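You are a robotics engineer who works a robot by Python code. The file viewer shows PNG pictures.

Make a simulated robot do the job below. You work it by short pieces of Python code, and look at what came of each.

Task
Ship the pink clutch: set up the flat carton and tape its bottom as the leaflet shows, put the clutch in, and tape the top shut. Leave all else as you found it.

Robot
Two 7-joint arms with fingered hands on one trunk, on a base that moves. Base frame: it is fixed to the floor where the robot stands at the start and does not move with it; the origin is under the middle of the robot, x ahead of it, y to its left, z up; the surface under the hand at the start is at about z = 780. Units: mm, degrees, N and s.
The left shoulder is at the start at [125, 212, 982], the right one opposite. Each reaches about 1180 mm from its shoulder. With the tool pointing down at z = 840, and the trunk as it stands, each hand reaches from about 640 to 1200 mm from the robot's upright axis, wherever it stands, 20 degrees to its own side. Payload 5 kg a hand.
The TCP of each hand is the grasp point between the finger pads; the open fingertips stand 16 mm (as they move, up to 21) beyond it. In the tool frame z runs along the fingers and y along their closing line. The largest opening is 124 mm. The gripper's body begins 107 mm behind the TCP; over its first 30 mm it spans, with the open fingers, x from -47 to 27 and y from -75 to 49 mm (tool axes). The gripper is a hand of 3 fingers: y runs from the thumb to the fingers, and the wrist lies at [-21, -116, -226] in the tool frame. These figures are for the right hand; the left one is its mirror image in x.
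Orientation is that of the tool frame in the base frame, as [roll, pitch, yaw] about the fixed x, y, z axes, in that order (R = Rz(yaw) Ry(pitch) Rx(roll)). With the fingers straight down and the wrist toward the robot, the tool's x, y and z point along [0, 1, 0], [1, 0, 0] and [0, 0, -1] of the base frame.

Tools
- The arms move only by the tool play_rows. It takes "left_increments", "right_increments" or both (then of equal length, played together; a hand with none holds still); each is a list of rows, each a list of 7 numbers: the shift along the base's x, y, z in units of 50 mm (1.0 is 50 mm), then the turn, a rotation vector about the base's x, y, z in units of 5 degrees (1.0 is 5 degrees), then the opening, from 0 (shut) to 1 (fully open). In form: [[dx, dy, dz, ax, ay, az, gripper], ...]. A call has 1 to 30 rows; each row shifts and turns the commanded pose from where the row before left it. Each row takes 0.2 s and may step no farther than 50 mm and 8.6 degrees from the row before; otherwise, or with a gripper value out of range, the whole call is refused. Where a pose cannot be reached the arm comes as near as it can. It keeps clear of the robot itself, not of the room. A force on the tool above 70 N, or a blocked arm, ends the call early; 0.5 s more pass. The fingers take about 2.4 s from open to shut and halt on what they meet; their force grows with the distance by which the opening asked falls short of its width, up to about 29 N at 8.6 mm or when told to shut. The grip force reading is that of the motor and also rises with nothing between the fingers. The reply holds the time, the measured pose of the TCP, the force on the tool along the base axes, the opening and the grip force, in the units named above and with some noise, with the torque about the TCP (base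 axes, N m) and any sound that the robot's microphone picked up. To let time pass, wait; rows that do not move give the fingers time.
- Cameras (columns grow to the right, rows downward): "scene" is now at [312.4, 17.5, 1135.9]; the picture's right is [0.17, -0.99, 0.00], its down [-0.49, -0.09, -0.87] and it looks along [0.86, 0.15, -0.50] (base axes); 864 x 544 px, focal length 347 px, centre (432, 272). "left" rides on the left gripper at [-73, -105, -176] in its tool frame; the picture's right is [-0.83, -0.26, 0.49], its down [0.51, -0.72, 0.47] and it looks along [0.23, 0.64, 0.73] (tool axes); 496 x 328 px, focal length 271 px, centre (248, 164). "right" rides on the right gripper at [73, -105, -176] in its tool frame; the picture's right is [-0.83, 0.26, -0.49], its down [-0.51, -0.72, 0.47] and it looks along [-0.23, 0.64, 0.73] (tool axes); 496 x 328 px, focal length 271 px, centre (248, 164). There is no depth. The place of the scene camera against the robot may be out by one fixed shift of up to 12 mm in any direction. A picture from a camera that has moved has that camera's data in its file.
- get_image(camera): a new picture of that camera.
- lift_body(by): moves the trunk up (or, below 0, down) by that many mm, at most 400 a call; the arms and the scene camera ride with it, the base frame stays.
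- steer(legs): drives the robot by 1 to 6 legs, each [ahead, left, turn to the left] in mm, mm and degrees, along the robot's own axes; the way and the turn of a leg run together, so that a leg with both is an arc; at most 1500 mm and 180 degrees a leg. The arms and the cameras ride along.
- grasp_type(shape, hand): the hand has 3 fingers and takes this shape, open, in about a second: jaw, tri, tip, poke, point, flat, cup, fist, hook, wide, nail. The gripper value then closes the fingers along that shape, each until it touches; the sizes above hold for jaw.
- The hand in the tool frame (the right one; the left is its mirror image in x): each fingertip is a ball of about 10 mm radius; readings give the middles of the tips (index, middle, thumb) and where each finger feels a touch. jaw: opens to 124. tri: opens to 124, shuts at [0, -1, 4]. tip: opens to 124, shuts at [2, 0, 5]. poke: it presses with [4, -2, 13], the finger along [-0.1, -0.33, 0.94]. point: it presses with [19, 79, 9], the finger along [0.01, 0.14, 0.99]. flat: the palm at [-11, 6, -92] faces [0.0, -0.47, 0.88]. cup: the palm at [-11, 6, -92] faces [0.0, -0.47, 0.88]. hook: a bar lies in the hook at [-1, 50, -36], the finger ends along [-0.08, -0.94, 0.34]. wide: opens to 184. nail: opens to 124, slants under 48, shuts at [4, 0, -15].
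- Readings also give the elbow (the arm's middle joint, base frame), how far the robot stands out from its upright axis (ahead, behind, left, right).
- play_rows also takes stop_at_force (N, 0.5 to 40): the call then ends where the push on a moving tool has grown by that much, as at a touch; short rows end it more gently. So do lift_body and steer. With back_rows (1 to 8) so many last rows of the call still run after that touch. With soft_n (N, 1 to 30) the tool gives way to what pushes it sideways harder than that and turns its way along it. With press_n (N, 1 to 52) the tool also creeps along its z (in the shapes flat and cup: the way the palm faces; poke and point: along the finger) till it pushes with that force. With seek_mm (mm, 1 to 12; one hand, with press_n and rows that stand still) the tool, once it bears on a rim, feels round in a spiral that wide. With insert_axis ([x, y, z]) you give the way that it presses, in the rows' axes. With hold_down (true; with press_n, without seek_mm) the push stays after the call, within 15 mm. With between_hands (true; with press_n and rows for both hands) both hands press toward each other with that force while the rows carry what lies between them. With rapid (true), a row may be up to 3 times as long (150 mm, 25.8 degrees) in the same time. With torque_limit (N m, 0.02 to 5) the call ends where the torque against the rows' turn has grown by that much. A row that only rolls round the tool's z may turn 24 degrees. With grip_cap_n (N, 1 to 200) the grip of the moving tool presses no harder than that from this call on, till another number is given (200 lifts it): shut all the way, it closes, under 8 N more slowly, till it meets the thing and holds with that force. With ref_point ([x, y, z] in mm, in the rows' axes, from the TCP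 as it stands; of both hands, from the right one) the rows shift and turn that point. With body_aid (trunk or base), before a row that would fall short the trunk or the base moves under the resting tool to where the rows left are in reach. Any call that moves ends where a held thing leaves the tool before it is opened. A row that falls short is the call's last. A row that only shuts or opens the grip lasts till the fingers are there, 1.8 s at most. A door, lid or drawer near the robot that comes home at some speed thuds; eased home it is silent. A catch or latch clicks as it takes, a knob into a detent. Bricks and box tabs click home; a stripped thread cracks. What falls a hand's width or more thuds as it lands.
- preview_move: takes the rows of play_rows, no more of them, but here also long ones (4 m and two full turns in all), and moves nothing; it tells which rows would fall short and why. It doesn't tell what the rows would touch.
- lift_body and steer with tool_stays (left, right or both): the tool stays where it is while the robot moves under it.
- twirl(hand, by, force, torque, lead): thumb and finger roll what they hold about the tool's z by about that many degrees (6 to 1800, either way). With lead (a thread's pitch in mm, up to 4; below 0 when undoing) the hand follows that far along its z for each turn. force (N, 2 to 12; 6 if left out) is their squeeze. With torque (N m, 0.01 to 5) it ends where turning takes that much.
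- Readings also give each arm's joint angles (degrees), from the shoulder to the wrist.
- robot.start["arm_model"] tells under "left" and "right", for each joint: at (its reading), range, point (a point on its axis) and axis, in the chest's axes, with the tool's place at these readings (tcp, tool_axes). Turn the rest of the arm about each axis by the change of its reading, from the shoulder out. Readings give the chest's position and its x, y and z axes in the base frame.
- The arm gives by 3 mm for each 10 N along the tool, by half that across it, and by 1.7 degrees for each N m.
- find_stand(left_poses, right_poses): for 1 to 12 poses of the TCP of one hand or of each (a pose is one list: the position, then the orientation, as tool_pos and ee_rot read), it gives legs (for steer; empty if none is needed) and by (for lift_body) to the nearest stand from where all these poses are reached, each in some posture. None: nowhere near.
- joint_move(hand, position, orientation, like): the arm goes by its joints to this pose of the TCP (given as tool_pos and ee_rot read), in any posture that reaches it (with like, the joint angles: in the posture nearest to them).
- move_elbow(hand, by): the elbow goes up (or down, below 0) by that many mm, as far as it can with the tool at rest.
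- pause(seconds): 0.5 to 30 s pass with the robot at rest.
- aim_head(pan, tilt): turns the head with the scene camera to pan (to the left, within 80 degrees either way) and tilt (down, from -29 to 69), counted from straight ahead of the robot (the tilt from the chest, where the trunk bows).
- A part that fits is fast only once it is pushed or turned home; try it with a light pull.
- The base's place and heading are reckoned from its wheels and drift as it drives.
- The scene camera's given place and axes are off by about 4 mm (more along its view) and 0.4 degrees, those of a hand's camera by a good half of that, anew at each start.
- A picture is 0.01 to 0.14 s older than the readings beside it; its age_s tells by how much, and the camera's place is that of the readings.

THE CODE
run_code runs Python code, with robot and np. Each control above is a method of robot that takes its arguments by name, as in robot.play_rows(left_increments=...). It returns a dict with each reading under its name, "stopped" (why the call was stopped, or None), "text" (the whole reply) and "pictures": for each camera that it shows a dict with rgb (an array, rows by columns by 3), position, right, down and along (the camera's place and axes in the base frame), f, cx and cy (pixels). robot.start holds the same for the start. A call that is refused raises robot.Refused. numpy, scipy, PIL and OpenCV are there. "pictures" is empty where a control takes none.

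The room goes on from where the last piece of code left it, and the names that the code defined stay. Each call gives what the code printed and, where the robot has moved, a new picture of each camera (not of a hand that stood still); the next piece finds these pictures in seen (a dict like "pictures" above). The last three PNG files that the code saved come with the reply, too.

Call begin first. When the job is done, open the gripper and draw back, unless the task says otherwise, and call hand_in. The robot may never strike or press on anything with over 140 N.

Request:
begin()

```text
The code runs in /workdir/runs/start0.
clock: 0.0
left_tool_pos: [653.5, 239.9, 972.1]
left_ee_rot: [-179.9, 0.0, 90.1]
left_force: [0.6, -0.5, 0.3]
left_torque: [0.0, 0.0, 0.01]
left_finger_gap: 123.8
left_grip_force: 0.0
left_shape: jaw
left_fingertips: [[-9.0, 71.2, 4.4], [16.0, 70.8, 4.7], [-0.2, -72.2, 1.9]]
left_joint angles: [110.6, 50.7, -30.9, 128.1, 67.5, -115.2, 54.1]
left_elbow: [432.2, 570.4, 897.1]
right_tool_pos: [660.0, -213.4, 1012.3]
right_ee_rot: [180.0, 0.0, 89.9]
right_force: [0.0, 0.2, -0.3]
right_torque: [-0.05, 0.01, 0.02]
right_finger_gap: 123.5
right_grip_force: 0.2
right_shape: jaw
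right_fingertips: [[8.8, 71.2, 3.7], [-16.0, 72.3, 5.0], [-0.2, -72.7, 2.5]]
right_joint angles: [121.6, 49.8, -39.6, 124.8, -108.4, 114.2, -122.0]
right_elbow: [449.4, -561.6, 952.9]
trunk travel left (down, up): [-175.0, 388.0]
robot x, y, heading: [-1.9, -0.6, 0.1]
stands out: [755.0, 305.0, 665.0, 656.0]
chest position: [111.0, -0.5, 996.4]
chest axes: [[0.7503, 0.0, -0.6611], [0.0, 1.0, 0.0], [0.6611, 0.0, 0.7503]]
head pan, tilt: [9.9, 29.7]
at 0 s; pictures: scene, right, left
```

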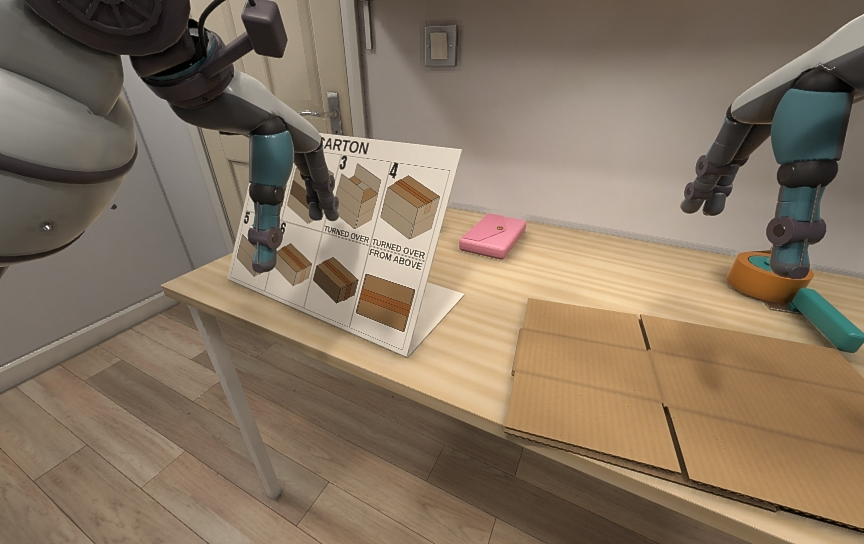

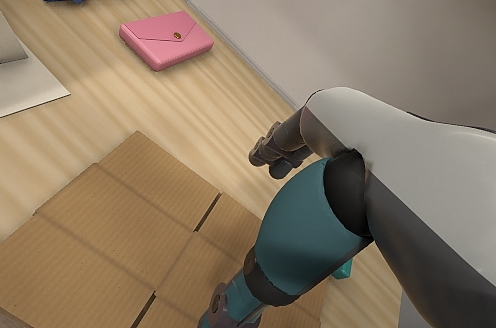

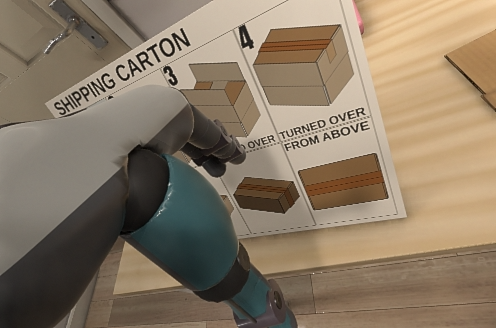

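```python
import json
print({k:v for k,v in robot.start.items() if k not in('pictures',)})
print([m for m in dir(robot) if not m.startswith('_')])
from PIL import Image
def save(p,name,scale=1,crop=None):
    im=Image.fromarray(p['rgb'])
    if crop: im=im.crop(crop)
    if scale!=1: im=im.resize((int(im.width*scale),int(im.height*scale)),Image.LANCZOS)
    im.save(name)
r=robot.aim_head(pan=-20,tilt=35)
print(r['text'])
```

```text
{'stopped': None, 'text': 'clock: 0.0\nleft_tool_pos: [653.5, 239.9, 972.1]\nleft_ee_rot: [-179.9, 0.0, 90.1]\nleft_force: [0.6, -0.5, 0.3]\nleft_torque: [0.0, 0.0, 0.01]\nleft_finger_gap: 123.8\nleft_grip_force: 0.0\nleft_shape: jaw\nleft_fingertips: [[-9.0, 71.2, 4.4], [16.0, 70.8, 4.7], [-0.2, -72.2, 1.9]]\nleft_joint angles: [110.6, 50.7, -30.9, 128.1, 67.5, -115.2, 54.1]\nleft_elbow: [432.2, 570.4, 897.1]\nright_tool_pos: [660.0, -213.4, 1012.3]\nright_ee_rot: [180.0, 0.0, 89.9]\nright_force: [0.0, 0.2, -0.3]\nright_torque: [-0.05, 0.01, 0.02]\nright_finger_gap: 123.5\nright_grip_force: 0.2\nright_shape: jaw\nright_fingertips: [[8.8, 71.2, 3.7], [-16.0, 72.3, 5.0], [-0.2, -72.7, 2.5]]\nright_joint angles: [121.6, 49.8, -39.6, 124.8, -108.4, 114.2, -122.0]\nright_elbow: [449.4, -561.6, 952.9]\ntrunk travel left (down, up): [-175.0, 388.0]\nrobot x, y, heading: [-1.9, -0.6, 0.1]\nstands out: [755.0, 305.0, 665.0, 656.0]\nchest position: [111.0, -0.5, 996.4]\nchest axes: [[0.7503, 0.0, -0.6611], [0.0, 1.0, 0.0], [0.6611, 0.0, 0.7503]]\nhead pan, tilt: [9.9, 29.7]', 'clock': 0.0, 'left_tool_pos': [653.5, 239.9, 972.1], 'left_ee_rot': [-179.9, 0.0, 90.1], 'left_force': [0.6, -0.5, 0.3], 'left_torque': [0.0, 0.0, 0.01], 'left_finger_gap': 123.8, 'left_grip_force': 0.0, 'left_shape': 'jaw', 'left_fingertips': [[-9.0, 71.2, 4.4], [16.0, 70.8, 4.7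], [-0.2, -72.2, 1.9]], 'left_joint angles': [110.6, 50.7, -30.9, 128.1, 67.5, -115.2, 54.1], 'left_elbow': [432.2, 570.4, 897.1], 'right_tool_pos': [660.0, -213.4, 1012.3], 'right_ee_rot': [180.0, 0.0, 89.9], 'right_force': [0.0, 0.2, -0.3], 'right_torque': [-0.05, 0.01, 0.02], 'right_finger_gap': 123.5, 'right_grip_force': 0.2, 'right_shape': 'jaw', 'right_fingertips': [[8.8, 71.2, 3.7], [-16.0, 72.3, 5.0], [-0.2, -72.7, 2.5]], 'right_joint angles': [121.6, 49.8, -39.6, 124.8, -108.4, 114.2, -122.0], 'right_elbow': [449.4, -561.6, 952.9], 'trunk travel left (down, up)': [-175.0, 388.0], 'robot x, y, heading': [-1.9, -0.6, 0.1], 'stands out': [755.0, 305.0, 665.0, 656.0], 'chest position': [111.0, -0.5, 996.4], 'chest axes': [[0.7503, 0.0, -0.6611], [0.0, 1.0, 0.0], [0.6611, 0.0, 0.7503]], 'head pan, tilt': [9.9, 29.7], 'arm_model': {'left': {'at': [110.58, 50.74, -30.9, 128.09, 67.46, -115.17, 54.14], 'range': [[-66.0, 170.0], [-23.0, 147.0], [-147.0, 147.0], [2.0, 144.0], [-164.0, 164.0], [-115.0, 115.0], [-172.0, 172.0]], 'point': [[20.0, 127.9, 0.0], [20.0, 211.7, 0.0], [105.0, 322.9, 31.9], [306.0, 570.5, 140.3], [280.5, 481.5, 252.9], [187.5, 261.3, 434.6], [241.4, 261.3, 423.6]], 'axis': [[0.0, -1.0, 0.0], [-0.3515, 0.0, 0.9362], [-0.5924, -0.7743, -0.2224], [0.8025, -0.543, -0.2474], [0.3097, 0.7335, -0.6051], [-0.1634, -0.5858, -0.7938], [-0.9795, 0.0001, 0.2015]], 'slides': [False, False, False, False, False, False, False], 'tcp': [423.4, 239.9, 341.9], 'tool_axes': [[0.0001, 1.0, 0.0], [0.7504, 0.0, 0.661], [0.661, -0.0001, -0.7504]]}, 'right': {'at': [121.6, 49.82, -39.64, 124.77, -108.41, 114.19, -121.99], 'range': [[-66.0, 170.0], [-23.0, 147.0], [-147.0, 147.0], [2.0, 144.0], [-164.0, 164.0], [-115.0, 115.0], [-172.0, 172.0]], 'point': [[20.0, -128.0, 0.0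], [20.0, -211.7, 0.0], [98.9, -321.4, 48.5], [283.3, -562.4, 194.5], [256.8, -467.2, 301.6], [165.6, -234.8, 468.5], [219.4, -234.8, 457.4]], 'axis': [[0.0, -1.0, 0.0], [0.524, 0.0, -0.8517], [0.5496, -0.764, 0.3381], [-0.8354, -0.4969, 0.2351], [-0.3039, 0.7738, 0.5557], [-0.1708, 0.5296, -0.8309], [0.9795, -0.0001, -0.2014]], 'slides': [False, False, False, False, False, False, False], 'tcp': [401.5, -213.5, 375.8], 'tool_axes': [[0.0, 1.0, -0.0003], [0.7504, 0.0002, 0.661], [0.661, -0.0002, -0.7504]]}}}
['Refused', 'start']
clock: 1.4
left_tool_pos: [653.5, 239.9, 972.1]
left_ee_rot: [-179.9, 0.0, 90.1]
left_force: [0.1, 0.5, -0.6]
left_torque: [0.0, -0.03, 0.01]
left_finger_gap: 123.8
left_grip_force: 0.0
left_shape: jaw
left_fingertips: [[-9.0, 71.2, 4.4], [16.0, 70.8, 4.7], [-0.2, -72.2, 1.9]]
left_joint angles: [110.6, 50.7, -30.9, 128.1, 67.5, -115.2, 54.1]
left_elbow: [432.2, 570.4, 897.1]
right_tool_pos: [660.0, -213.4, 1012.4]
right_ee_rot: [180.0, 0.0, 89.9]
right_force: [-0.3, 0.4, -1.0]
right_torque: [-0.03, 0.02, -0.02]
right_finger_gap: 123.5
right_grip_force: 0.2
right_shape: jaw
right_fingertips: [[8.8, 71.2, 3.7], [-16.0, 72.3, 5.0], [-0.2, -72.7, 2.5]]
right_joint angles: [121.6, 49.8, -39.6, 124.8, -108.4, 114.2, -122.0]
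right_elbow: [449.4, -561.6, 952.9]
trunk travel left (down, up): [-175.0, 388.0]
robot x, y, heading: [-1.9, -0.6, 0.1]
stands out: [755.0, 305.0, 665.0, 656.0]
chest position: [111.0, -0.5, 996.4]
chest axes: [[0.7503, 0.0, -0.6611], [0.0, 1.0, 0.0], [0.6611, 0.0, 0.7503]]
head pan, tilt: [-20.0, 34.9]
at 1 s; pictures: scene
```

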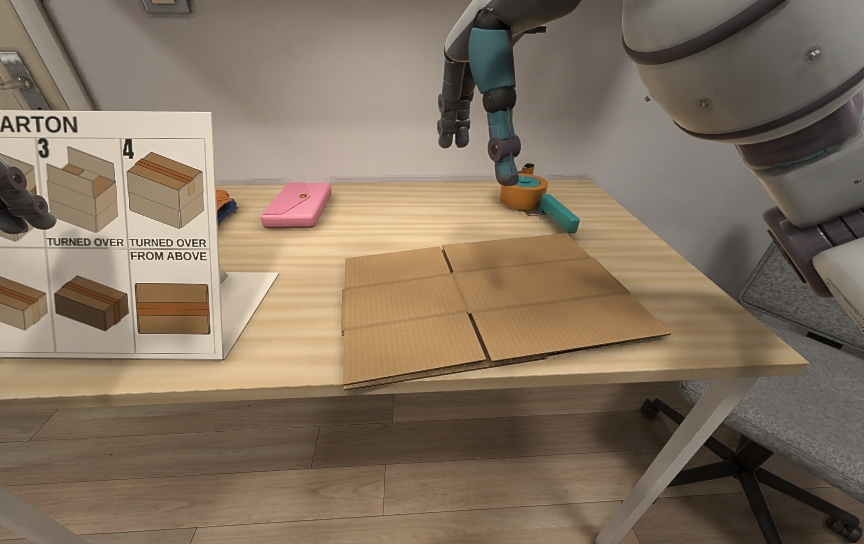

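```python
from scipy.spatial.transform import Rotation as Rot
import cv2
np.set_printoptions(precision=1,suppress=True,linewidth=150)
S={'r':robot.start}
def upd(r):
    S['r']=r; return r
def pos(h): return np.array(S['r'][h+'_tool_pos'],float)
def rot(h): return Rot.from_euler('xyz',S['r'][h+'_ee_rot'],degrees=True)
G={'left':1.0,'right':1.0}
def brief(r=None,hands=('left','right')):
    r=r or S['r']
    print('t',r.get('clock'),'stopped:',r.get('stopped'))
    for h in hands:
        print(' ',h,r[h+'_tool_pos'],r[h+'_ee_rot'],'F',r[h+'_force'],'T',r[h+'_torque'],'gap',r[h+'_finger_gap'],'gf',r[h+'_grip_force'],r[h+'_shape'])
    known=('clock','left_tool_pos','left_ee_rot','left_force','left_torque','left_finger_gap','left_grip_force','left_shape','left_fingertips','left_joint','left_elbow','right_tool_pos','right_ee_rot','right_force','right_torque','right_finger_gap','right_grip_force','right_shape','right_fingertips','right_joint','right_elbow','trunk travel','robot x, y','stands out','chest pos','chest axes','head pan')
    for l in r['text'].split('\n'):
        if not l.startswith(known): print('   >',l)
def ray(p,u,v):
    d=np.array(p['along'])+np.array(p['right'])*(u-p['cx'])/p['f']+np.array(p['down'])*(v-p['cy'])/p['f']
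    return np.array(p['position'],float),d/np.linalg.norm(d)
def onz(p,u,v,z=780):
    o,d=ray(p,u,v); return o+d*(z-o[2])/d[2]
def proj(p,X):
    d=np.array(X,float)-np.array(p['position'])
    z=d@np.array(p['along'])
    return np.array([p['cx']+p['f']*(d@np.array(p['right']))/z,p['cy']+p['f']*(d@np.array(p['down']))/z])
def tri(obs):
    A=np.zeros((3,3));b=np.zeros(3)
    for p,u,v in obs:
        o,d=ray(p,u,v);M=np.eye(3)-np.outer(d,d);A+=M;b+=M@o
    X=np.linalg.solve(A,b)
    return X,[float(np.linalg.norm(proj(p,X)-[u,v])) for p,u,v in obs]
P0=seen['scene']
print({k:v for k,v in P0.items() if k!='rgb'})
upd(r)
r=upd(robot.play_rows(left_increments=[[0,0,0.8,0,0,0,1]]*5,right_increments=[[0,0,0.6,0,0,0,1]]*5))
brief()
r=upd(robot.aim_head(pan=30,tilt=30))
P1=robot.get_image(camera='scene')
print(P1.keys())
```

```text
{'position': array([ 304.9,  -33.9, 1126.7]), 'right': array([-0.3, -0.9,  0. ]), 'down': array([-0.5,  0.2, -0.8]), 'along': array([ 0.8, -0.3, -0.6]), 'f': 347.3, 'cx': 432.0, 'cy': 272.0, 'age_s': 0.026}
t 2.9 stopped: None
  left [655.3, 238.6, 1172.1] [-179.8, 0.0, 90.1] F [-0.3, 0.1, 0.3] T [0.03, 0.01, -0.01] gap 123.8 gf 0.0 jaw
  right [663.3, -214.1, 1157.7] [-179.9, 0.0, 89.9] F [1.0, 0.7, -0.1] T [0.04, 0.01, -0.02] gap 123.5 gf 0.0 jaw
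   > left joints allow a turn about the tool's z of: [130.0, -30.0]
   > right joints allow a turn about the tool's z of: [30.0, -50.0]
dict_keys(['stopped', 'text', 'taken', 'pictures'])
at 4 s; pictures: scene, right, left
```

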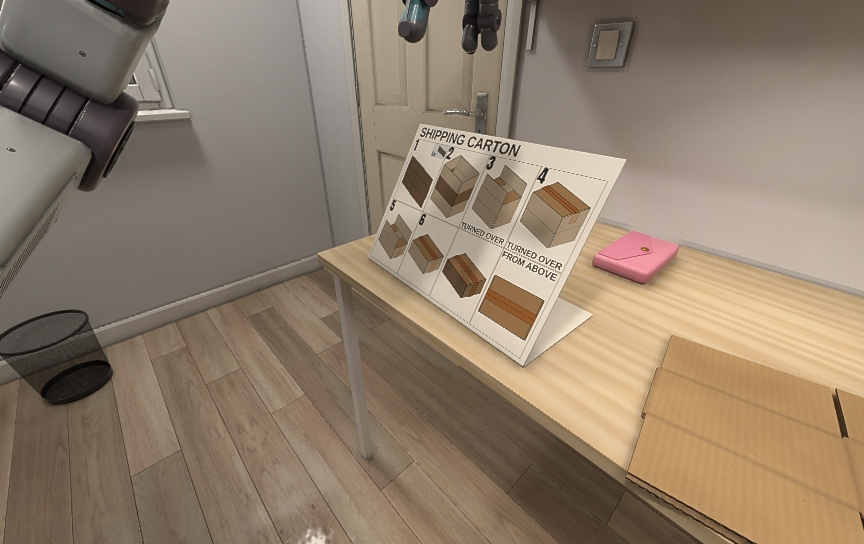

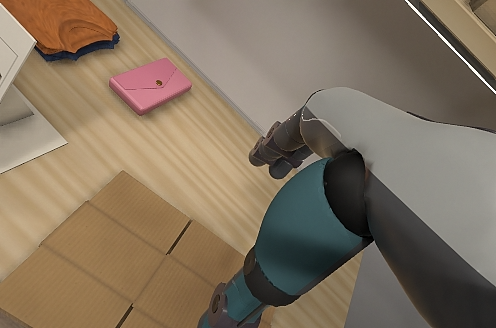

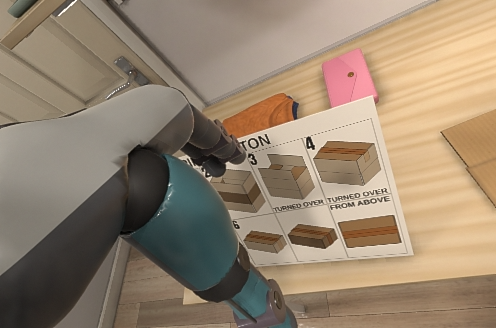

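```python
P1=P1['pictures']['scene']
def rectify(p,quad,W,H,name):
    M=cv2.getPerspectiveTransform(np.float32(quad),np.float32([[0,0],[W,0],[W,H],[0,H]]))
    im=cv2.warpPerspective(p['rgb'],M,(W,H),flags=cv2.INTER_CUBIC)
    Image.fromarray(im).save(name)
rectify(P1,[(419,124),(626,159),(524,366),(369,258)],1200,800,'leaf.png')
def img(cam='scene'):
    return robot.get_image(camera=cam)['pictures'][cam]
upd(robot.aim_head(pan=-15,tilt=0))
P2=img(); save(P2,'up.png')
upd(robot.aim_head(pan=-45,tilt=30))
P3=img()
for n,(u,v) in dict(tl=(319,255),lb=(524,366),la=(369,258),lc=(592,316)).items(): print(n,onz(P1,u,v))
for n,(u,v) in dict(tr=(807,364),tb=(589,175),te=(0,399),tb2=(220,184),c1=(345,258),c2=(572,234),c3=(670,334),c4=(344,385)).items(): print(n,onz(P0,u,v))
```

```text
tl [778.1 623.4 780. ]
lb [674.1 117.9 780. ]
la [823.2 516.  780. ]
lc [845.5  52.8 780. ]
tr [ 418.6 -579.8  780. ]
tb [1078.4 -801.1  780. ]
te [702.  347.7 780. ]
tb2 [1365.5  197.7  780. ]
c1 [869.2 -67.9 780. ]
c2 [ 801.6 -522.8  780. ]
c3 [ 517.2 -462.9  780. ]
c4 [586.7 -25.1 780. ]
at 7 s; pictures: scene, leaf.png, up.png
```

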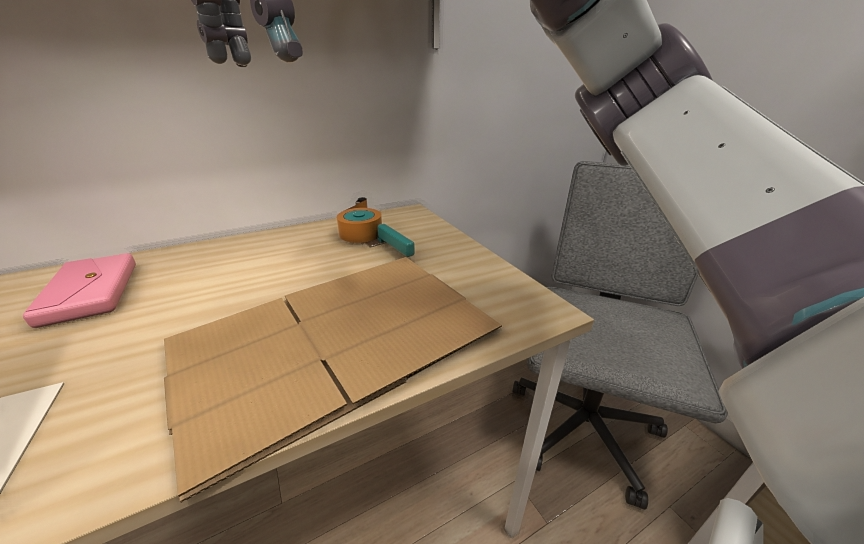

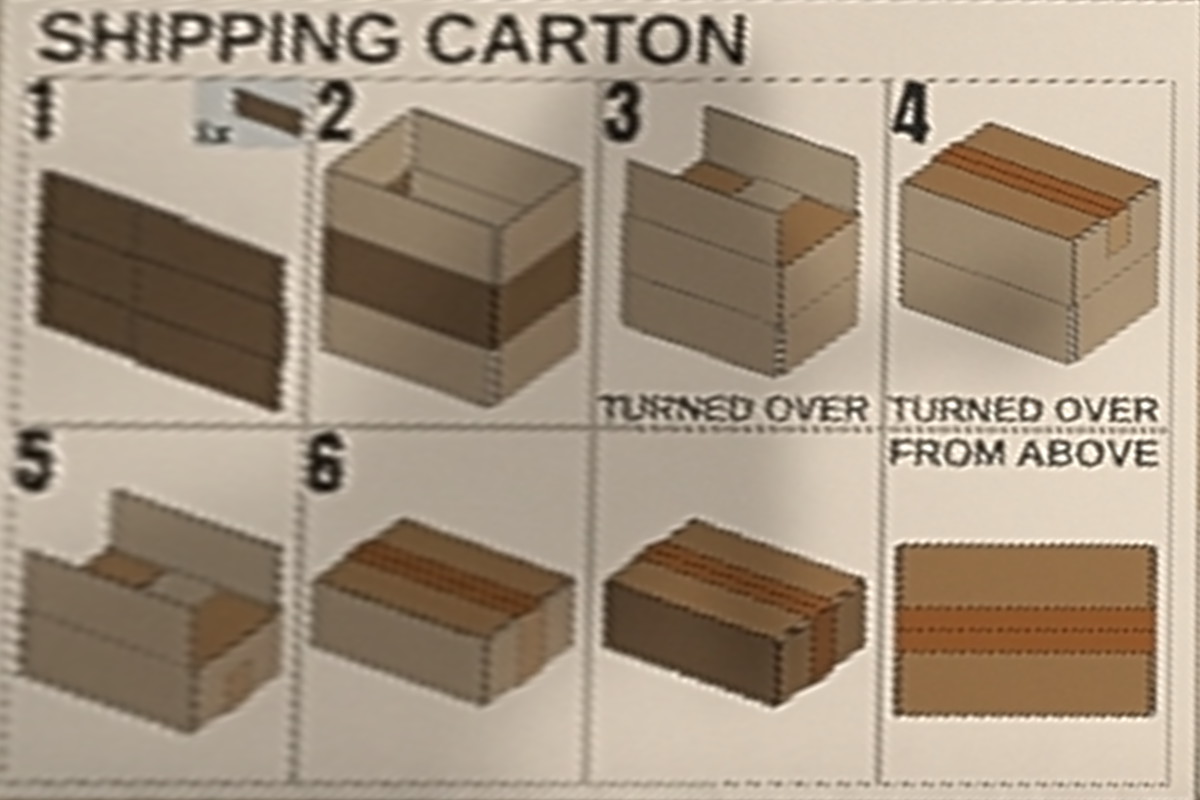

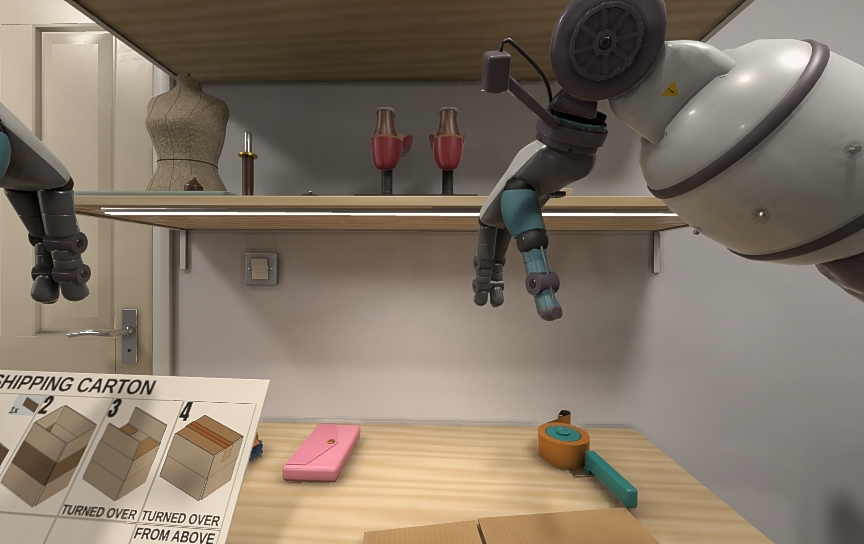

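```python
upd(robot.aim_head(pan=-80,tilt=40)); P4=img(); save(P4,'a.png')
upd(robot.aim_head(pan=0,tilt=69)); P5=img(); save(P5,'b.png')
save(P2,'c.png',5,(510,390,670,520))
upd(robot.aim_head(pan=75,tilt=35)); P6=img()
print(S['r']['text'])
```

```text
clock: 12.6
left_tool_pos: [654.8, 237.5, 1174.1]
left_ee_rot: [-179.9, 0.0, 90.1]
left_force: [0.0, -0.4, 0.2]
left_torque: [0.03, 0.0, 0.02]
left_finger_gap: 123.8
left_grip_force: 0.0
left_shape: jaw
left_fingertips: [[-9.0, 71.2, 4.4], [15.1, 72.1, 4.8], [-0.2, -72.2, 1.9]]
left_joint angles: [148.0, 51.2, -53.5, 110.0, 84.6, -113.3, 53.7]
left_elbow: [427.3, 568.3, 1102.1]
right_tool_pos: [661.4, -214.9, 1157.6]
right_ee_rot: [180.0, 0.0, 89.9]
right_force: [1.0, 0.6, -1.0]
right_torque: [0.03, 0.03, -0.01]
right_finger_gap: 123.5
right_grip_force: 0.1
right_shape: jaw
right_fingertips: [[8.8, 71.2, 3.7], [-16.0, 72.3, 5.0], [-0.2, -72.7, 2.5]]
right_joint angles: [150.8, 50.9, -59.5, 111.0, -94.6, 109.5, -123.7]
right_elbow: [425.8, -564.8, 1109.8]
trunk travel left (down, up): [-175.0, 388.0]
robot x, y, heading: [-1.9, -0.6, 0.1]
stands out: [758.0, 305.0, 661.0, 656.0]
chest position: [108.8, 0.4, 998.1]
chest axes: [[0.7522, 0.0, -0.659], [0.0, 1.0, 0.0], [0.659, 0.0, 0.7522]]
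head pan, tilt: [75.0, 35.0]
at 13 s; pictures: scene, a.png, b.png, c.png
```

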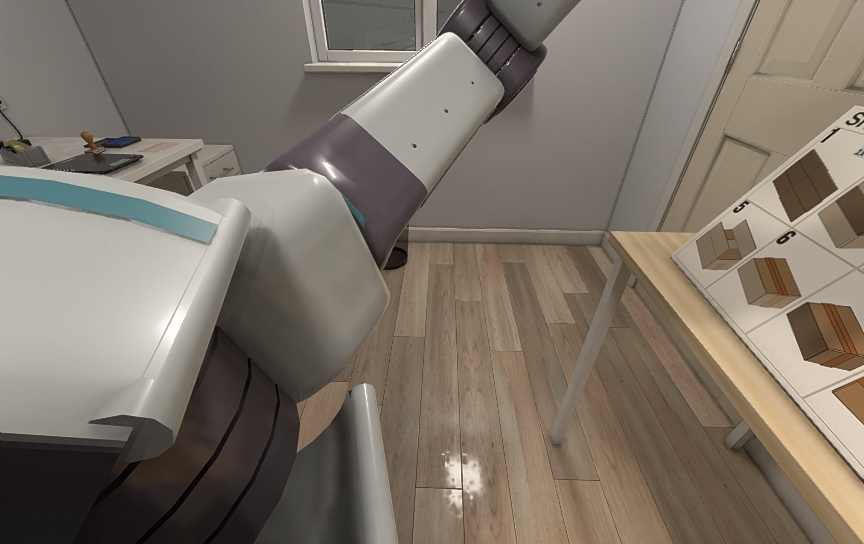

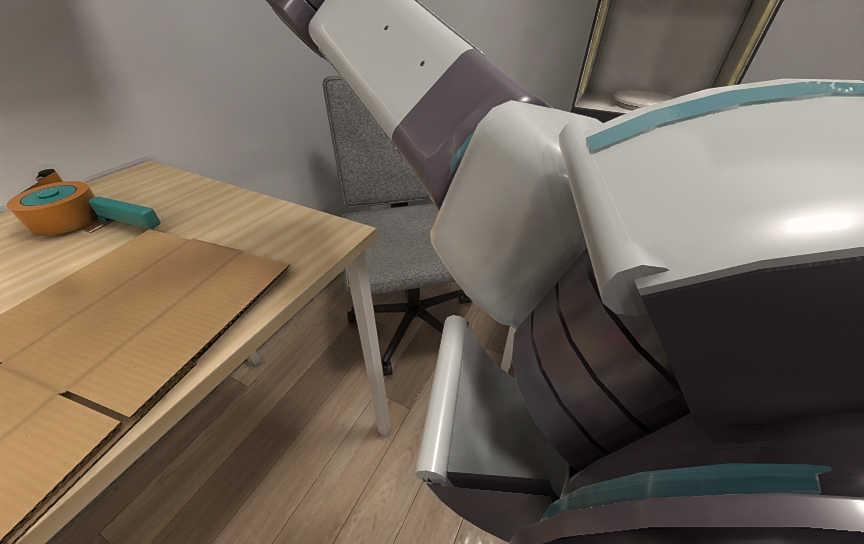

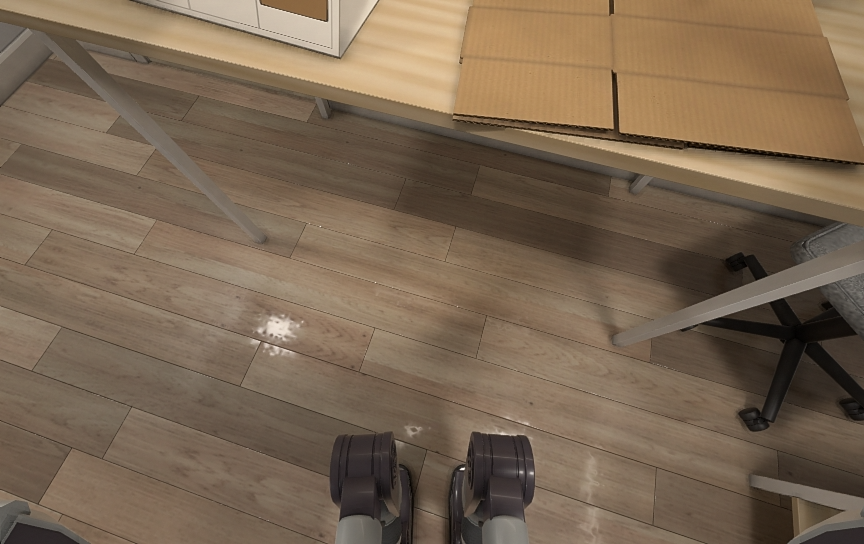

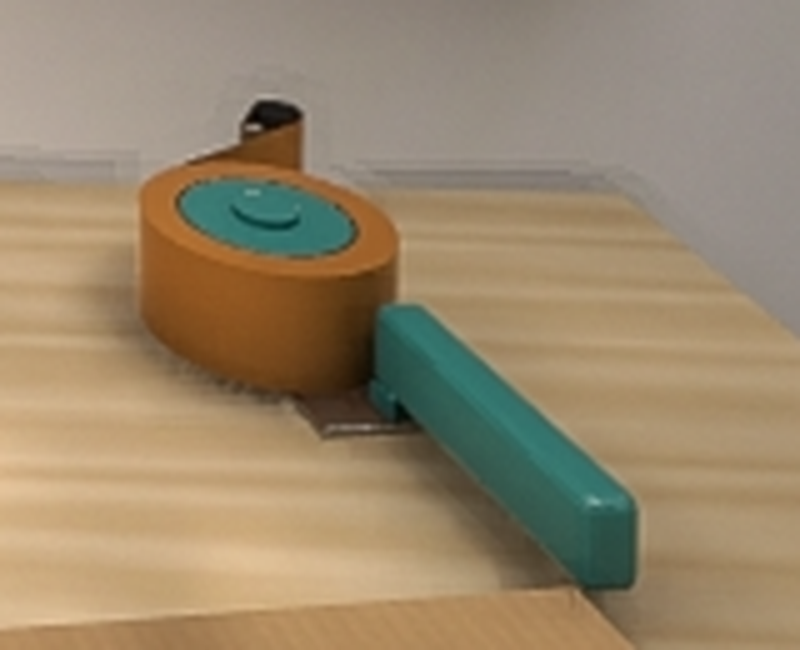

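```python
upd(robot.aim_head(pan=0,tilt=20))
r=upd(robot.steer(legs=[[0,0,-16.7]]))
print(r['text'])
P7=img()
```

```text
clock: 16.2
left_tool_pos: [695.0, 34.2, 1173.4]
left_ee_rot: [-180.0, 0.1, 73.1]
left_force: [0.4, -0.6, -0.6]
left_torque: [0.02, 0.01, 0.0]
left_finger_gap: 123.8
left_grip_force: 0.0
left_shape: jaw
left_fingertips: [[-9.0, 71.2, 4.4], [15.1, 72.1, 4.8], [-0.2, -72.2, 1.9]]
left_joint angles: [148.0, 51.2, -53.5, 110.0, 84.6, -113.3, 53.7]
left_elbow: [575.0, 412.8, 1100.4]
right_tool_pos: [570.8, -400.1, 1157.9]
right_ee_rot: [180.0, -0.1, 73.0]
right_force: [-0.3, 0.6, -1.1]
right_torque: [0.03, -0.06, 0.02]
right_finger_gap: 123.5
right_grip_force: 0.0
right_shape: jaw
right_fingertips: [[8.8, 71.2, 3.7], [-16.0, 72.3, 5.0], [-0.2, -72.7, 2.5]]
right_joint angles: [150.8, 50.9, -59.5, 111.0, -94.6, 109.5, -123.6]
right_elbow: [240.1, -664.4, 1112.1]
trunk travel left (down, up): [-178.0, 385.0]
robot x, y, heading: [-1.9, 0.9, -17.2]
stands out: [758.0, 305.0, 661.0, 657.0]
chest position: [104.1, -33.2, 997.7]
chest axes: [[0.7192, -0.2202, -0.659], [0.2931, 0.9561, 0.0004], [0.6299, -0.1935, 0.7522]]
head pan, tilt: [0.1, 19.9]
at 16 s; pictures: scene, right, left
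```

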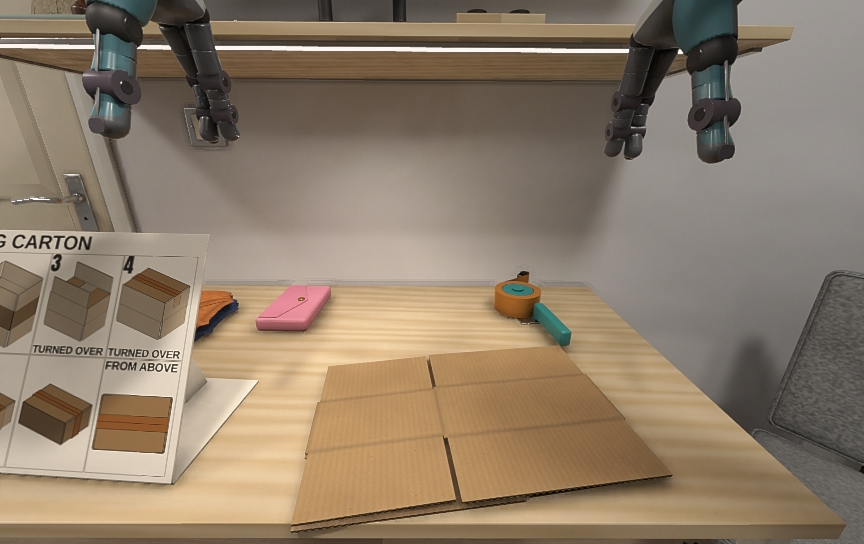

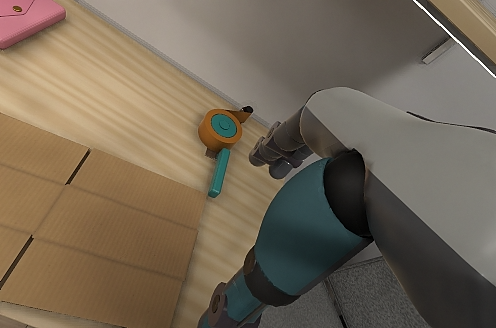

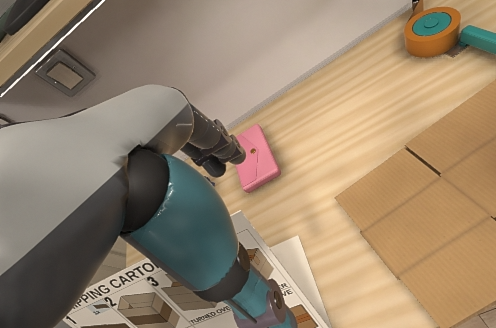

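```python
TH=-17.0
RT=Rot.from_euler('z',TH,degrees=True)
def toT(X): return RT.inv().apply(X)
def toB(X): return RT.apply(X)
def T_on(p,u,v,z=780): return toT(onz(p,u,v,z))
def T_proj(p,X): return proj(p,toB(X))
def T_tri(obs):
    X,e=tri(obs); return toT(X),np.round(e,1)
def tpos(h): return toT(pos(h))
def trot(h): return RT.inv()*rot(h)
def T_onx(p,u,v,x):
    o,d=ray(p,u,v);o=toT(o);d=toT(d);return o+d*(x-o[0])/d[0]
def T_ony(p,u,v,y):
    o,d=ray(p,u,v);o=toT(o);d=toT(d);return o+d*(y-o[1])/d[1]
R7=seen['right'];L7=seen['left']
for n,(u,v) in dict(tr=(846,526),tb=(590,286),tf=(100,521),tb2=(240,286),c1=(329,366),c2=(559,346),c3=(671,476),c4=(291,529),lf=(173,484),lr=(258,380)).items(): print(n,T_on(P7,u,v))
print('cam',toT(P7['position']))
print('gun hub',T_tri([(P7,518,289),(R7,224,125),(L7,433,22)]))
print('roller',T_tri([(P7,523,273),(R7,248,109)]))
print('clutch btn',T_tri([(P7,302,299),(R7,19,9),(L7,253,151)]))
print('shelf back', T_onx(P7,430,80,1262))
zs=T_onx(P7,430,80,1262)[2]
print('shelf front',T_on(P7,430,38,zs),T_on(P7,793,40,zs))
print(T_onx(P2,400,230,1262),T_onx(P2,400,82,1262))
zs2=T_onx(P2,400,82,1262)[2]
print(T_on(P2,70,0,zs2),T_on(P2,750,0,zs2))
print('leaflet top',T_tri([(P7,210,234),(P1,626,159),(P2,270,380),(L7,241,211)]))
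```

```text
tr [ 569.8 -437.3  780. ]
tb [1237.9 -452.1  780. ]
tf [574.5 355.  780. ]
tb2 [1238.   550.7  780. ]
c1 [853.1 187.8 780. ]
c2 [ 920.6 -254.7  780. ]
c3 [ 628.8 -290.8  780. ]
c4 [566.4 147.4 780. ]
lf [617.8 307.3 780. ]
lr [812.7 298.3 780. ]
cam [ 316.3   -0.7 1157.2]
gun hub (array([1058.3, -201.3,  846.3]), array([1.1, 1.2, 1.5]))
roller (array([1163.8, -239.6,  845.6]), array([1.3, 1.2]))
clutch btn (array([1040.1,  299.3,  825.6]), array([1.7, 1.7, 1.7]))
shelf back [1262.     4.9 1306.7]
shelf front [ 915.2    2.7 1306.7] [ 926.8 -543.1 1306.7]
[1262.   187.7 1309. ] [1262.   187.6 1718.3]
[ 950.7  787.4 1718.3] [ 997.1 -524.6 1718.3]
leaflet top (array([ 747.6,  290.7, 1049.6]), array([6.7, 5.7, 2.8, 2.3]))
at 16 s; pictures: none, as the robot has not moved
```

```python
def Rzy(z,y):
    z=np.array(z,float);z/=np.linalg.norm(z);y=np.array(y,float);y-=z*(y@z);y/=np.linalg.norm(y)
    return Rot.from_matrix(np.column_stack([np.cross(y,z),y,z]))
def RX(a): return Rot.from_euler('x',a,degrees=True)
def RY(a): return Rot.from_euler('y',a,degrees=True)
def RZ(a): return Rot.from_euler('z',a,degrees=True)
DOWN=Rzy([0,0,-1],[1,0,0])
def seg_n(p0,R0,p1,R1,mm,deg):
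    return max(1,int(np.ceil(np.linalg.norm(p1-p0)/mm)),int(np.ceil(np.degrees((R1*R0.inv()).magnitude())/deg)))
def interp(p0,R0,p1,R1,n):
    rv=(R1*R0.inv()).as_rotvec()
    return [(p0+(p1-p0)*k/n,Rot.from_rotvec(rv*k/n)*R0) for k in range(1,n+1)]
def to_rows(p0,R0,poses,g):
    rows=[]
    gs=g if hasattr(g,'__len__') else [g]*len(poses)
    for (p,R),gg in zip(poses,gs):
        d=toB(p-p0)/50; a=np.degrees(toB((R*R0.inv()).as_rotvec()))/5
        rows.append([float(x) for x in (*d,*a,gg)]); p0,R0=p,R
    return rows
def path(h,wps,mm=35,deg=7,start=None):
    p0,R0=start or (tpos(h),trot(h)); out=[]
    for p,R in wps:
        p=p0 if p is None else np.array(p,float); R=R0 if R is None else R
        out+=interp(p0,R0,p,R,seg_n(p0,R0,p,R,mm,deg)); p0,R0=p,R
    return out
def prev(h,wps,mm=45,deg=8):
    p0,R0=tpos(h),trot(h); ps=[];pp,RR=p0,R0
    for p,R in wps:
        pp=pp if p is None else np.array(p,float); RR=RR if R is None else R; ps.append((pp,RR))
    r=robot.preview_move(**{h+'_increments':to_rows(p0,R0,ps,G[h])}); print(r['text'])
def show(hands=('left','right'),r=None):
    r=r or S['r']
    print('t',r.get('clock'),'stopped:',r.get('stopped'))
    for h in hands:
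        M=trot(h).as_matrix()
        print(' ',h[0].upper(),tpos(h),'z',np.round(M[:,2],2).tolist(),'y',np.round(M[:,1],2).tolist(),'F',toT(r[h+'_force']),'T',np.round(toT(r[h+'_torque']),2).tolist(),'gap',r[h+'_finger_gap'],'gf',r[h+'_grip_force'],r[h+'_shape'],'J',np.round(r[h+'_joint angles']).astype(int).tolist(),'elb',toT(r[h+'_elbow']).round())
    known=('clock','left_tool_pos','left_ee_rot','left_force:','left_torque','left_finger_gap','left_grip_force','left_shape','left_fingertips','left_joint','left_elbow','right_tool_pos','right_ee_rot','right_force:','right_torque','right_finger_gap','right_grip_force','right_shape','right_fingertips','right_joint','right_elbow','trunk travel','robot x, y','stands out','chest pos','chest axes','head pan','left joints allow','right joints allow')
    for l in r['text'].split('\n'):
        if not l.startswith(known): print('   >',l)
def play(L=None,Rr=None,gl=None,gr=None,quiet=False,**kw):
    # L, Rr : lists of (pos,Rot) in T frame, one per row
    n=max(len(L or []),len(Rr or [])); a={}
    for h,ps,g in (('left',L,gl),('right',Rr,gr)):
        if ps:
            ps=list(ps)+[ps[-1]]*(n-len(ps))
            if g is None: g=G[h]
            if hasattr(g,'__len__'): g=list(g)+[g[-1]]*(n-len(g))
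            a[h+'_increments']=to_rows(tpos(h),trot(h),ps,g)
    for i in range(0,n,30):
        aa={k:v[i:i+30] for k,v in a.items()}
        r=upd(robot.play_rows(**aa,**kw))
        for k,v in aa.items(): G[k.split('_')[0]]=v[-1][6]
        if r['stopped']: break
    if not quiet: show([k.split('_')[0] for k in a])
    return r
def go(h,wps,g=None,mm=35,deg=7,**kw):
    ps=path(h,wps,mm,deg)
    return play(L=ps,gl=g,**kw) if h=='left' else play(Rr=ps,gr=g,**kw)
prev('right',[([800,-260,960],DOWN),([1060,-290,915],DOWN)])
```

```text
every row is in reach
right fingertips at the last pose, as now bent (base frame): [[999.0, -599.0, 911.0], [993.0, -623.0, 910.0], [860.0, -565.0, 913.0]]
at 16 s; pictures: scene
```

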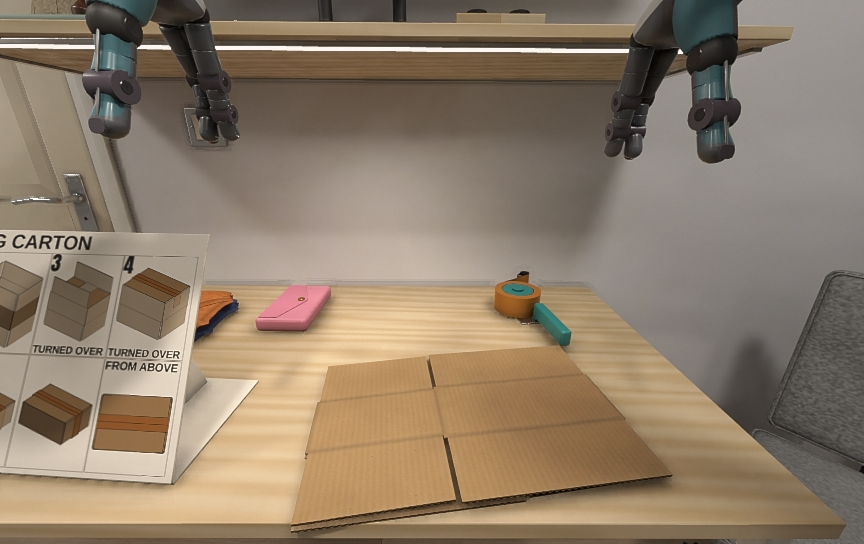

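```python
print(T_tri([(P7,838,270),(P3,583,163),(P4,331,76)]))
print(T_on(P3,557,283,500),T_on(P3,690,305,500),T_on(P3,725,415,470),T_on(P3,530,365,470))
print(T_on(P5,797,340,90),T_on(P3,592,405,90))
r=go('right',[([780,-260,960],DOWN)])
```

```text
(array([1106.5, -990.4,  879.2]), array([5.4, 1.2, 3.8]))
[1000.7 -856.4  500. ] [  705.8 -1130.2   500. ] [ 440.1 -811.4  470. ] [ 764.1 -528.7  470. ]
[ 734.1 -862.9   90. ] [ 773.8 -899.9   90. ]
t 18.1 stopped: None
  R [ 780.1 -257.6  962.6] z [-0.0, 0.0, -1.0] y [1.0, 0.0, -0.0] F [ 0.2 -0.6  0.2] T [-0.01, 0.04, -0.01] gap 123.6 gf 0.1 jaw J [132, 57, -66, 111, -110, 90, -130] elb [ 412. -594. 1008.]
at 18 s; pictures: scene, right
```

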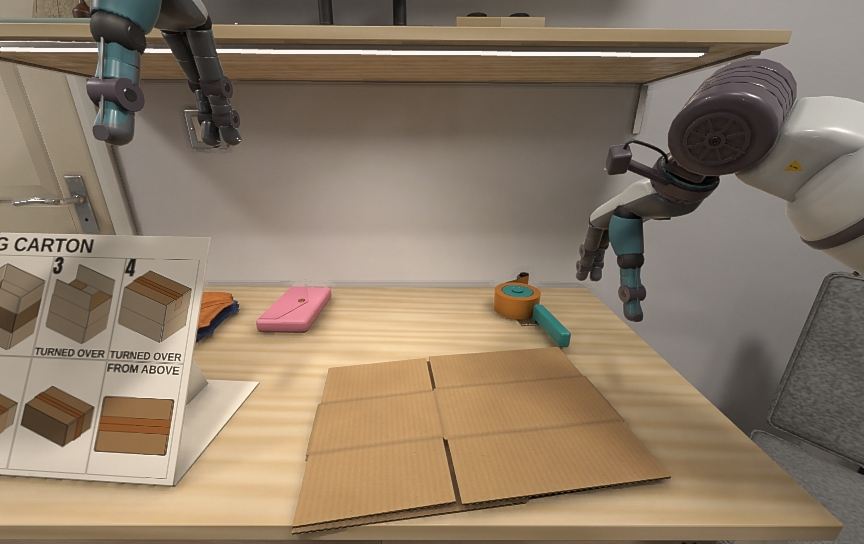

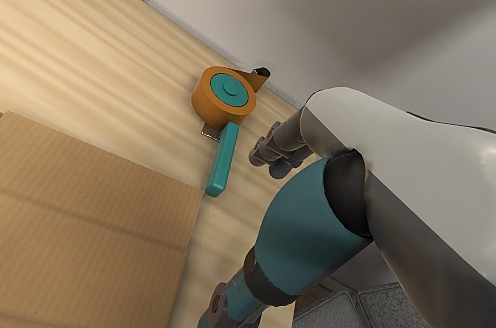

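```python
Ra=seen['right']
r=go('right',[([940,-300,900],DOWN)]); Rb=img('right')
r=go('right',[([1080,-330,885],DOWN)]); Rc=img('right')
save(Rb,'a.png',3,(0,0,330,328)); save(Rc,'b.png',3,(0,0,330,328))
```

```text
t 19.8 stopped: None
  R [ 939.3 -305.4  899. ] z [-0.0, 0.0, -1.0] y [1.0, 0.0, -0.0] F [0.3 0.4 0.8] T [-0.03, -0.02, 0.04] gap 123.6 gf 0.0 jaw J [128, 48, -68, 86, -115, 80, -145] elb [ 468. -544.  980.]
t 21.3 stopped: None
  R [1080.2 -326.7  882.8] z [-0.01, 0.0, -1.0] y [1.0, -0.0, -0.01] F [ 0.9 -0.6  0.8] T [0.02, -0.03, -0.04] gap 123.6 gf 0.0 jaw J [131, 32, -68, 52, -115, 71, -163] elb [ 545. -443.  991.]
at 21 s; pictures: scene, right, a.png, b.png
```

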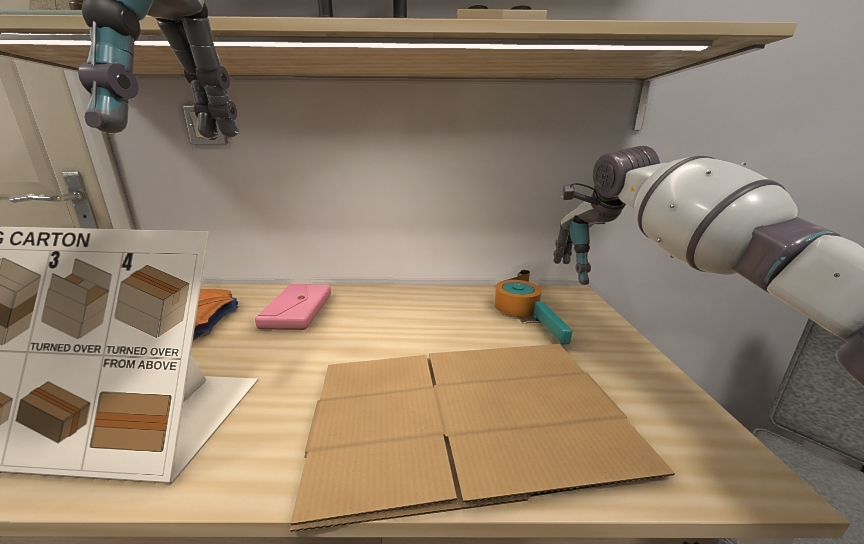

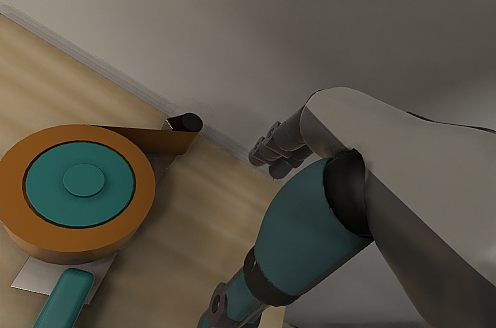

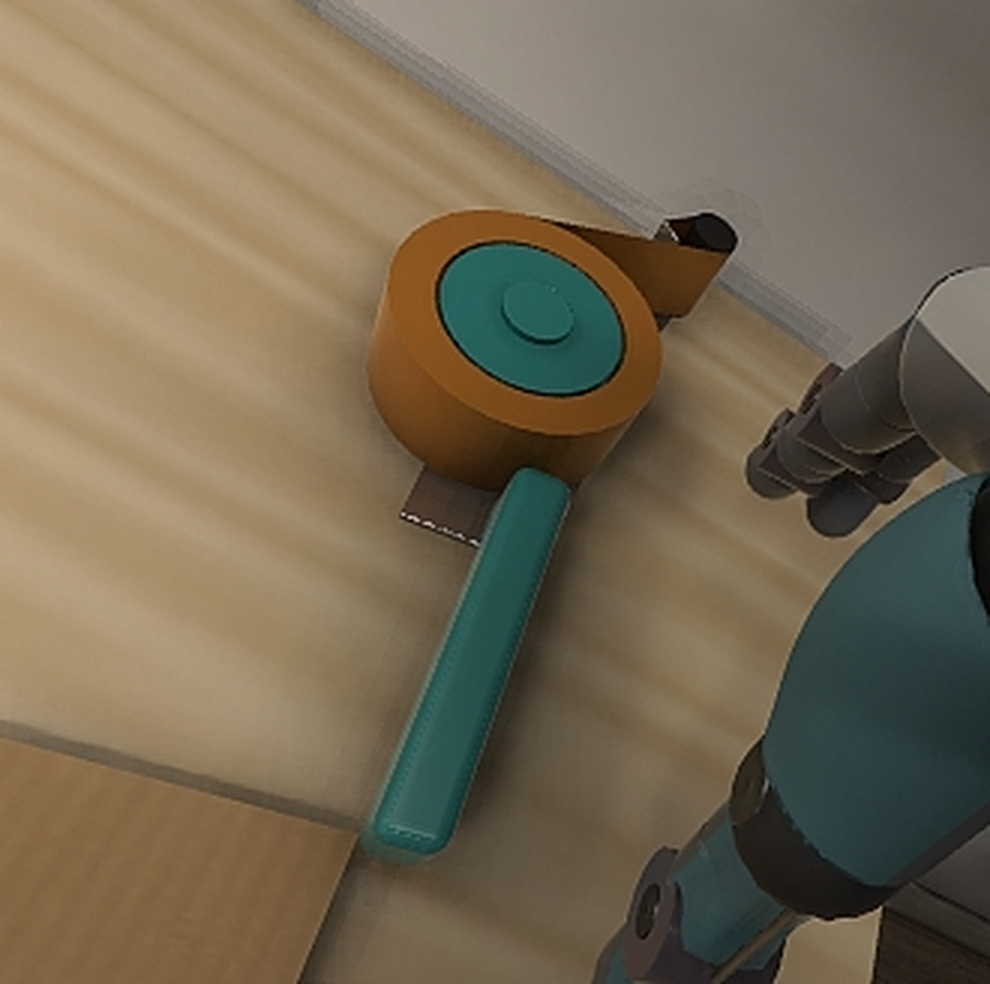

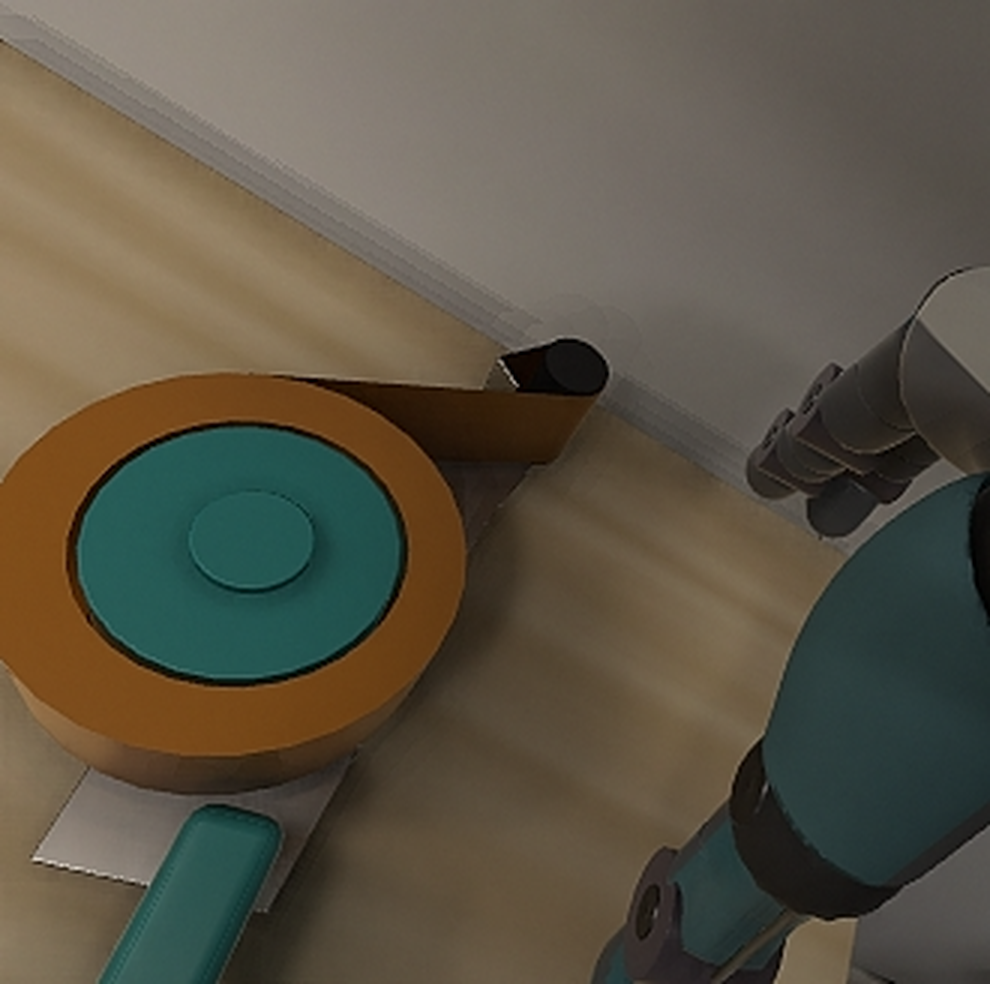

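```python
def ortho(p,z,x0,x1,y0,y1,s=3,grid=20,name=None,gain=1.0):
    # top view: up = +X, right = -Y
    H=int((x1-x0)*s);W=int((y1-y0)*s)
    vv,uu=np.mgrid[0:H,0:W]
    X=np.stack([x1-vv/s,y1-uu/s,np.full(vv.shape,float(z))],-1).reshape(-1,3)
    d=toB(X)-np.array(p['position']);zz=d@np.array(p['along'])
    u=p['cx']+p['f']*(d@np.array(p['right']))/zz-0.5;v=p['cy']+p['f']*(d@np.array(p['down']))/zz-0.5
    u[zz<=0]=-10
    im=cv2.remap(p['rgb'],u.reshape(H,W).astype(np.float32),v.reshape(H,W).astype(np.float32),cv2.INTER_CUBIC)
    im=np.clip(im.astype(float)*gain,0,255).astype(np.uint8)
    if grid:
        ov=im.copy()
        for x in range(int(np.ceil(x0/grid))*grid,int(x1)+1,grid):
            y=int((x1-x)*s);cv2.line(ov,(0,y),(W,y),(0,255,255),1)
        for y in range(int(np.ceil(y0/grid))*grid,int(y1)+1,grid):
            x=int((y1-y)*s);cv2.line(ov,(x,0),(x,H),(0,255,255),1)
        im=cv2.addWeighted(ov,0.25,im,0.75,0)
        for x in range(int(np.ceil(x0/grid))*grid,int(x1)+1,grid):
            cv2.putText(im,str(x),(2,int((x1-x)*s)+4),cv2.FONT_HERSHEY_SIMPLEX,0.4,(255,255,0),1,cv2.LINE_AA)
        for y in range(int(np.ceil(y0/grid))*grid,int(y1)+1,grid):
            cv2.putText(im,str(y),(int((y1-y)*s)-14,H-4),cv2.FONT_HERSHEY_SIMPLEX,0.4,(255,255,0),1,cv2.LINE_AA)
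    if name: Image.fromarray(im).save(name)
    return im
print('hub',T_tri([(Rb,538/3,311/3),(Rc,252/3,540/3),(Ra,230,87)]))
print('roller',T_tri([(Rb,713/3,230/3),(Rc,575/3,366/3),(Ra,264,71)]))
print('plate corner',T_tri([(Rb,401/3,516/3),(Rc,33/3,860/3),(Ra,202,133)]))
print('handle front',T_tri([(Rb,545/3,478/3),(Rc,240/3,815/3),(Ra,233,124)]))
print('handle end',T_tri([(Rb,412/3,835/3),(Ra,215,187)]))
ortho(Rc,836,980,1220,-320,-120,s=4,name='a.png',gain=1.6)
```

```text
hub (array([1065.4, -203.8,  837.7]), array([1.9, 0.2, 1.3]))
roller (array([1181. , -248.1,  832.3]), array([0.8, 0.6, 0.9]))
plate corner (array([ 989.8, -201.8,  782.8]), array([1.1, 1.4, 0.1]))
handle front (array([1010.7, -238.6,  820.2]), array([1.6, 0.6, 0.8]))
handle end (array([ 887.8, -256.4,  812.4]), array([2.9, 1.7]))
at 21 s; pictures: a.png
```

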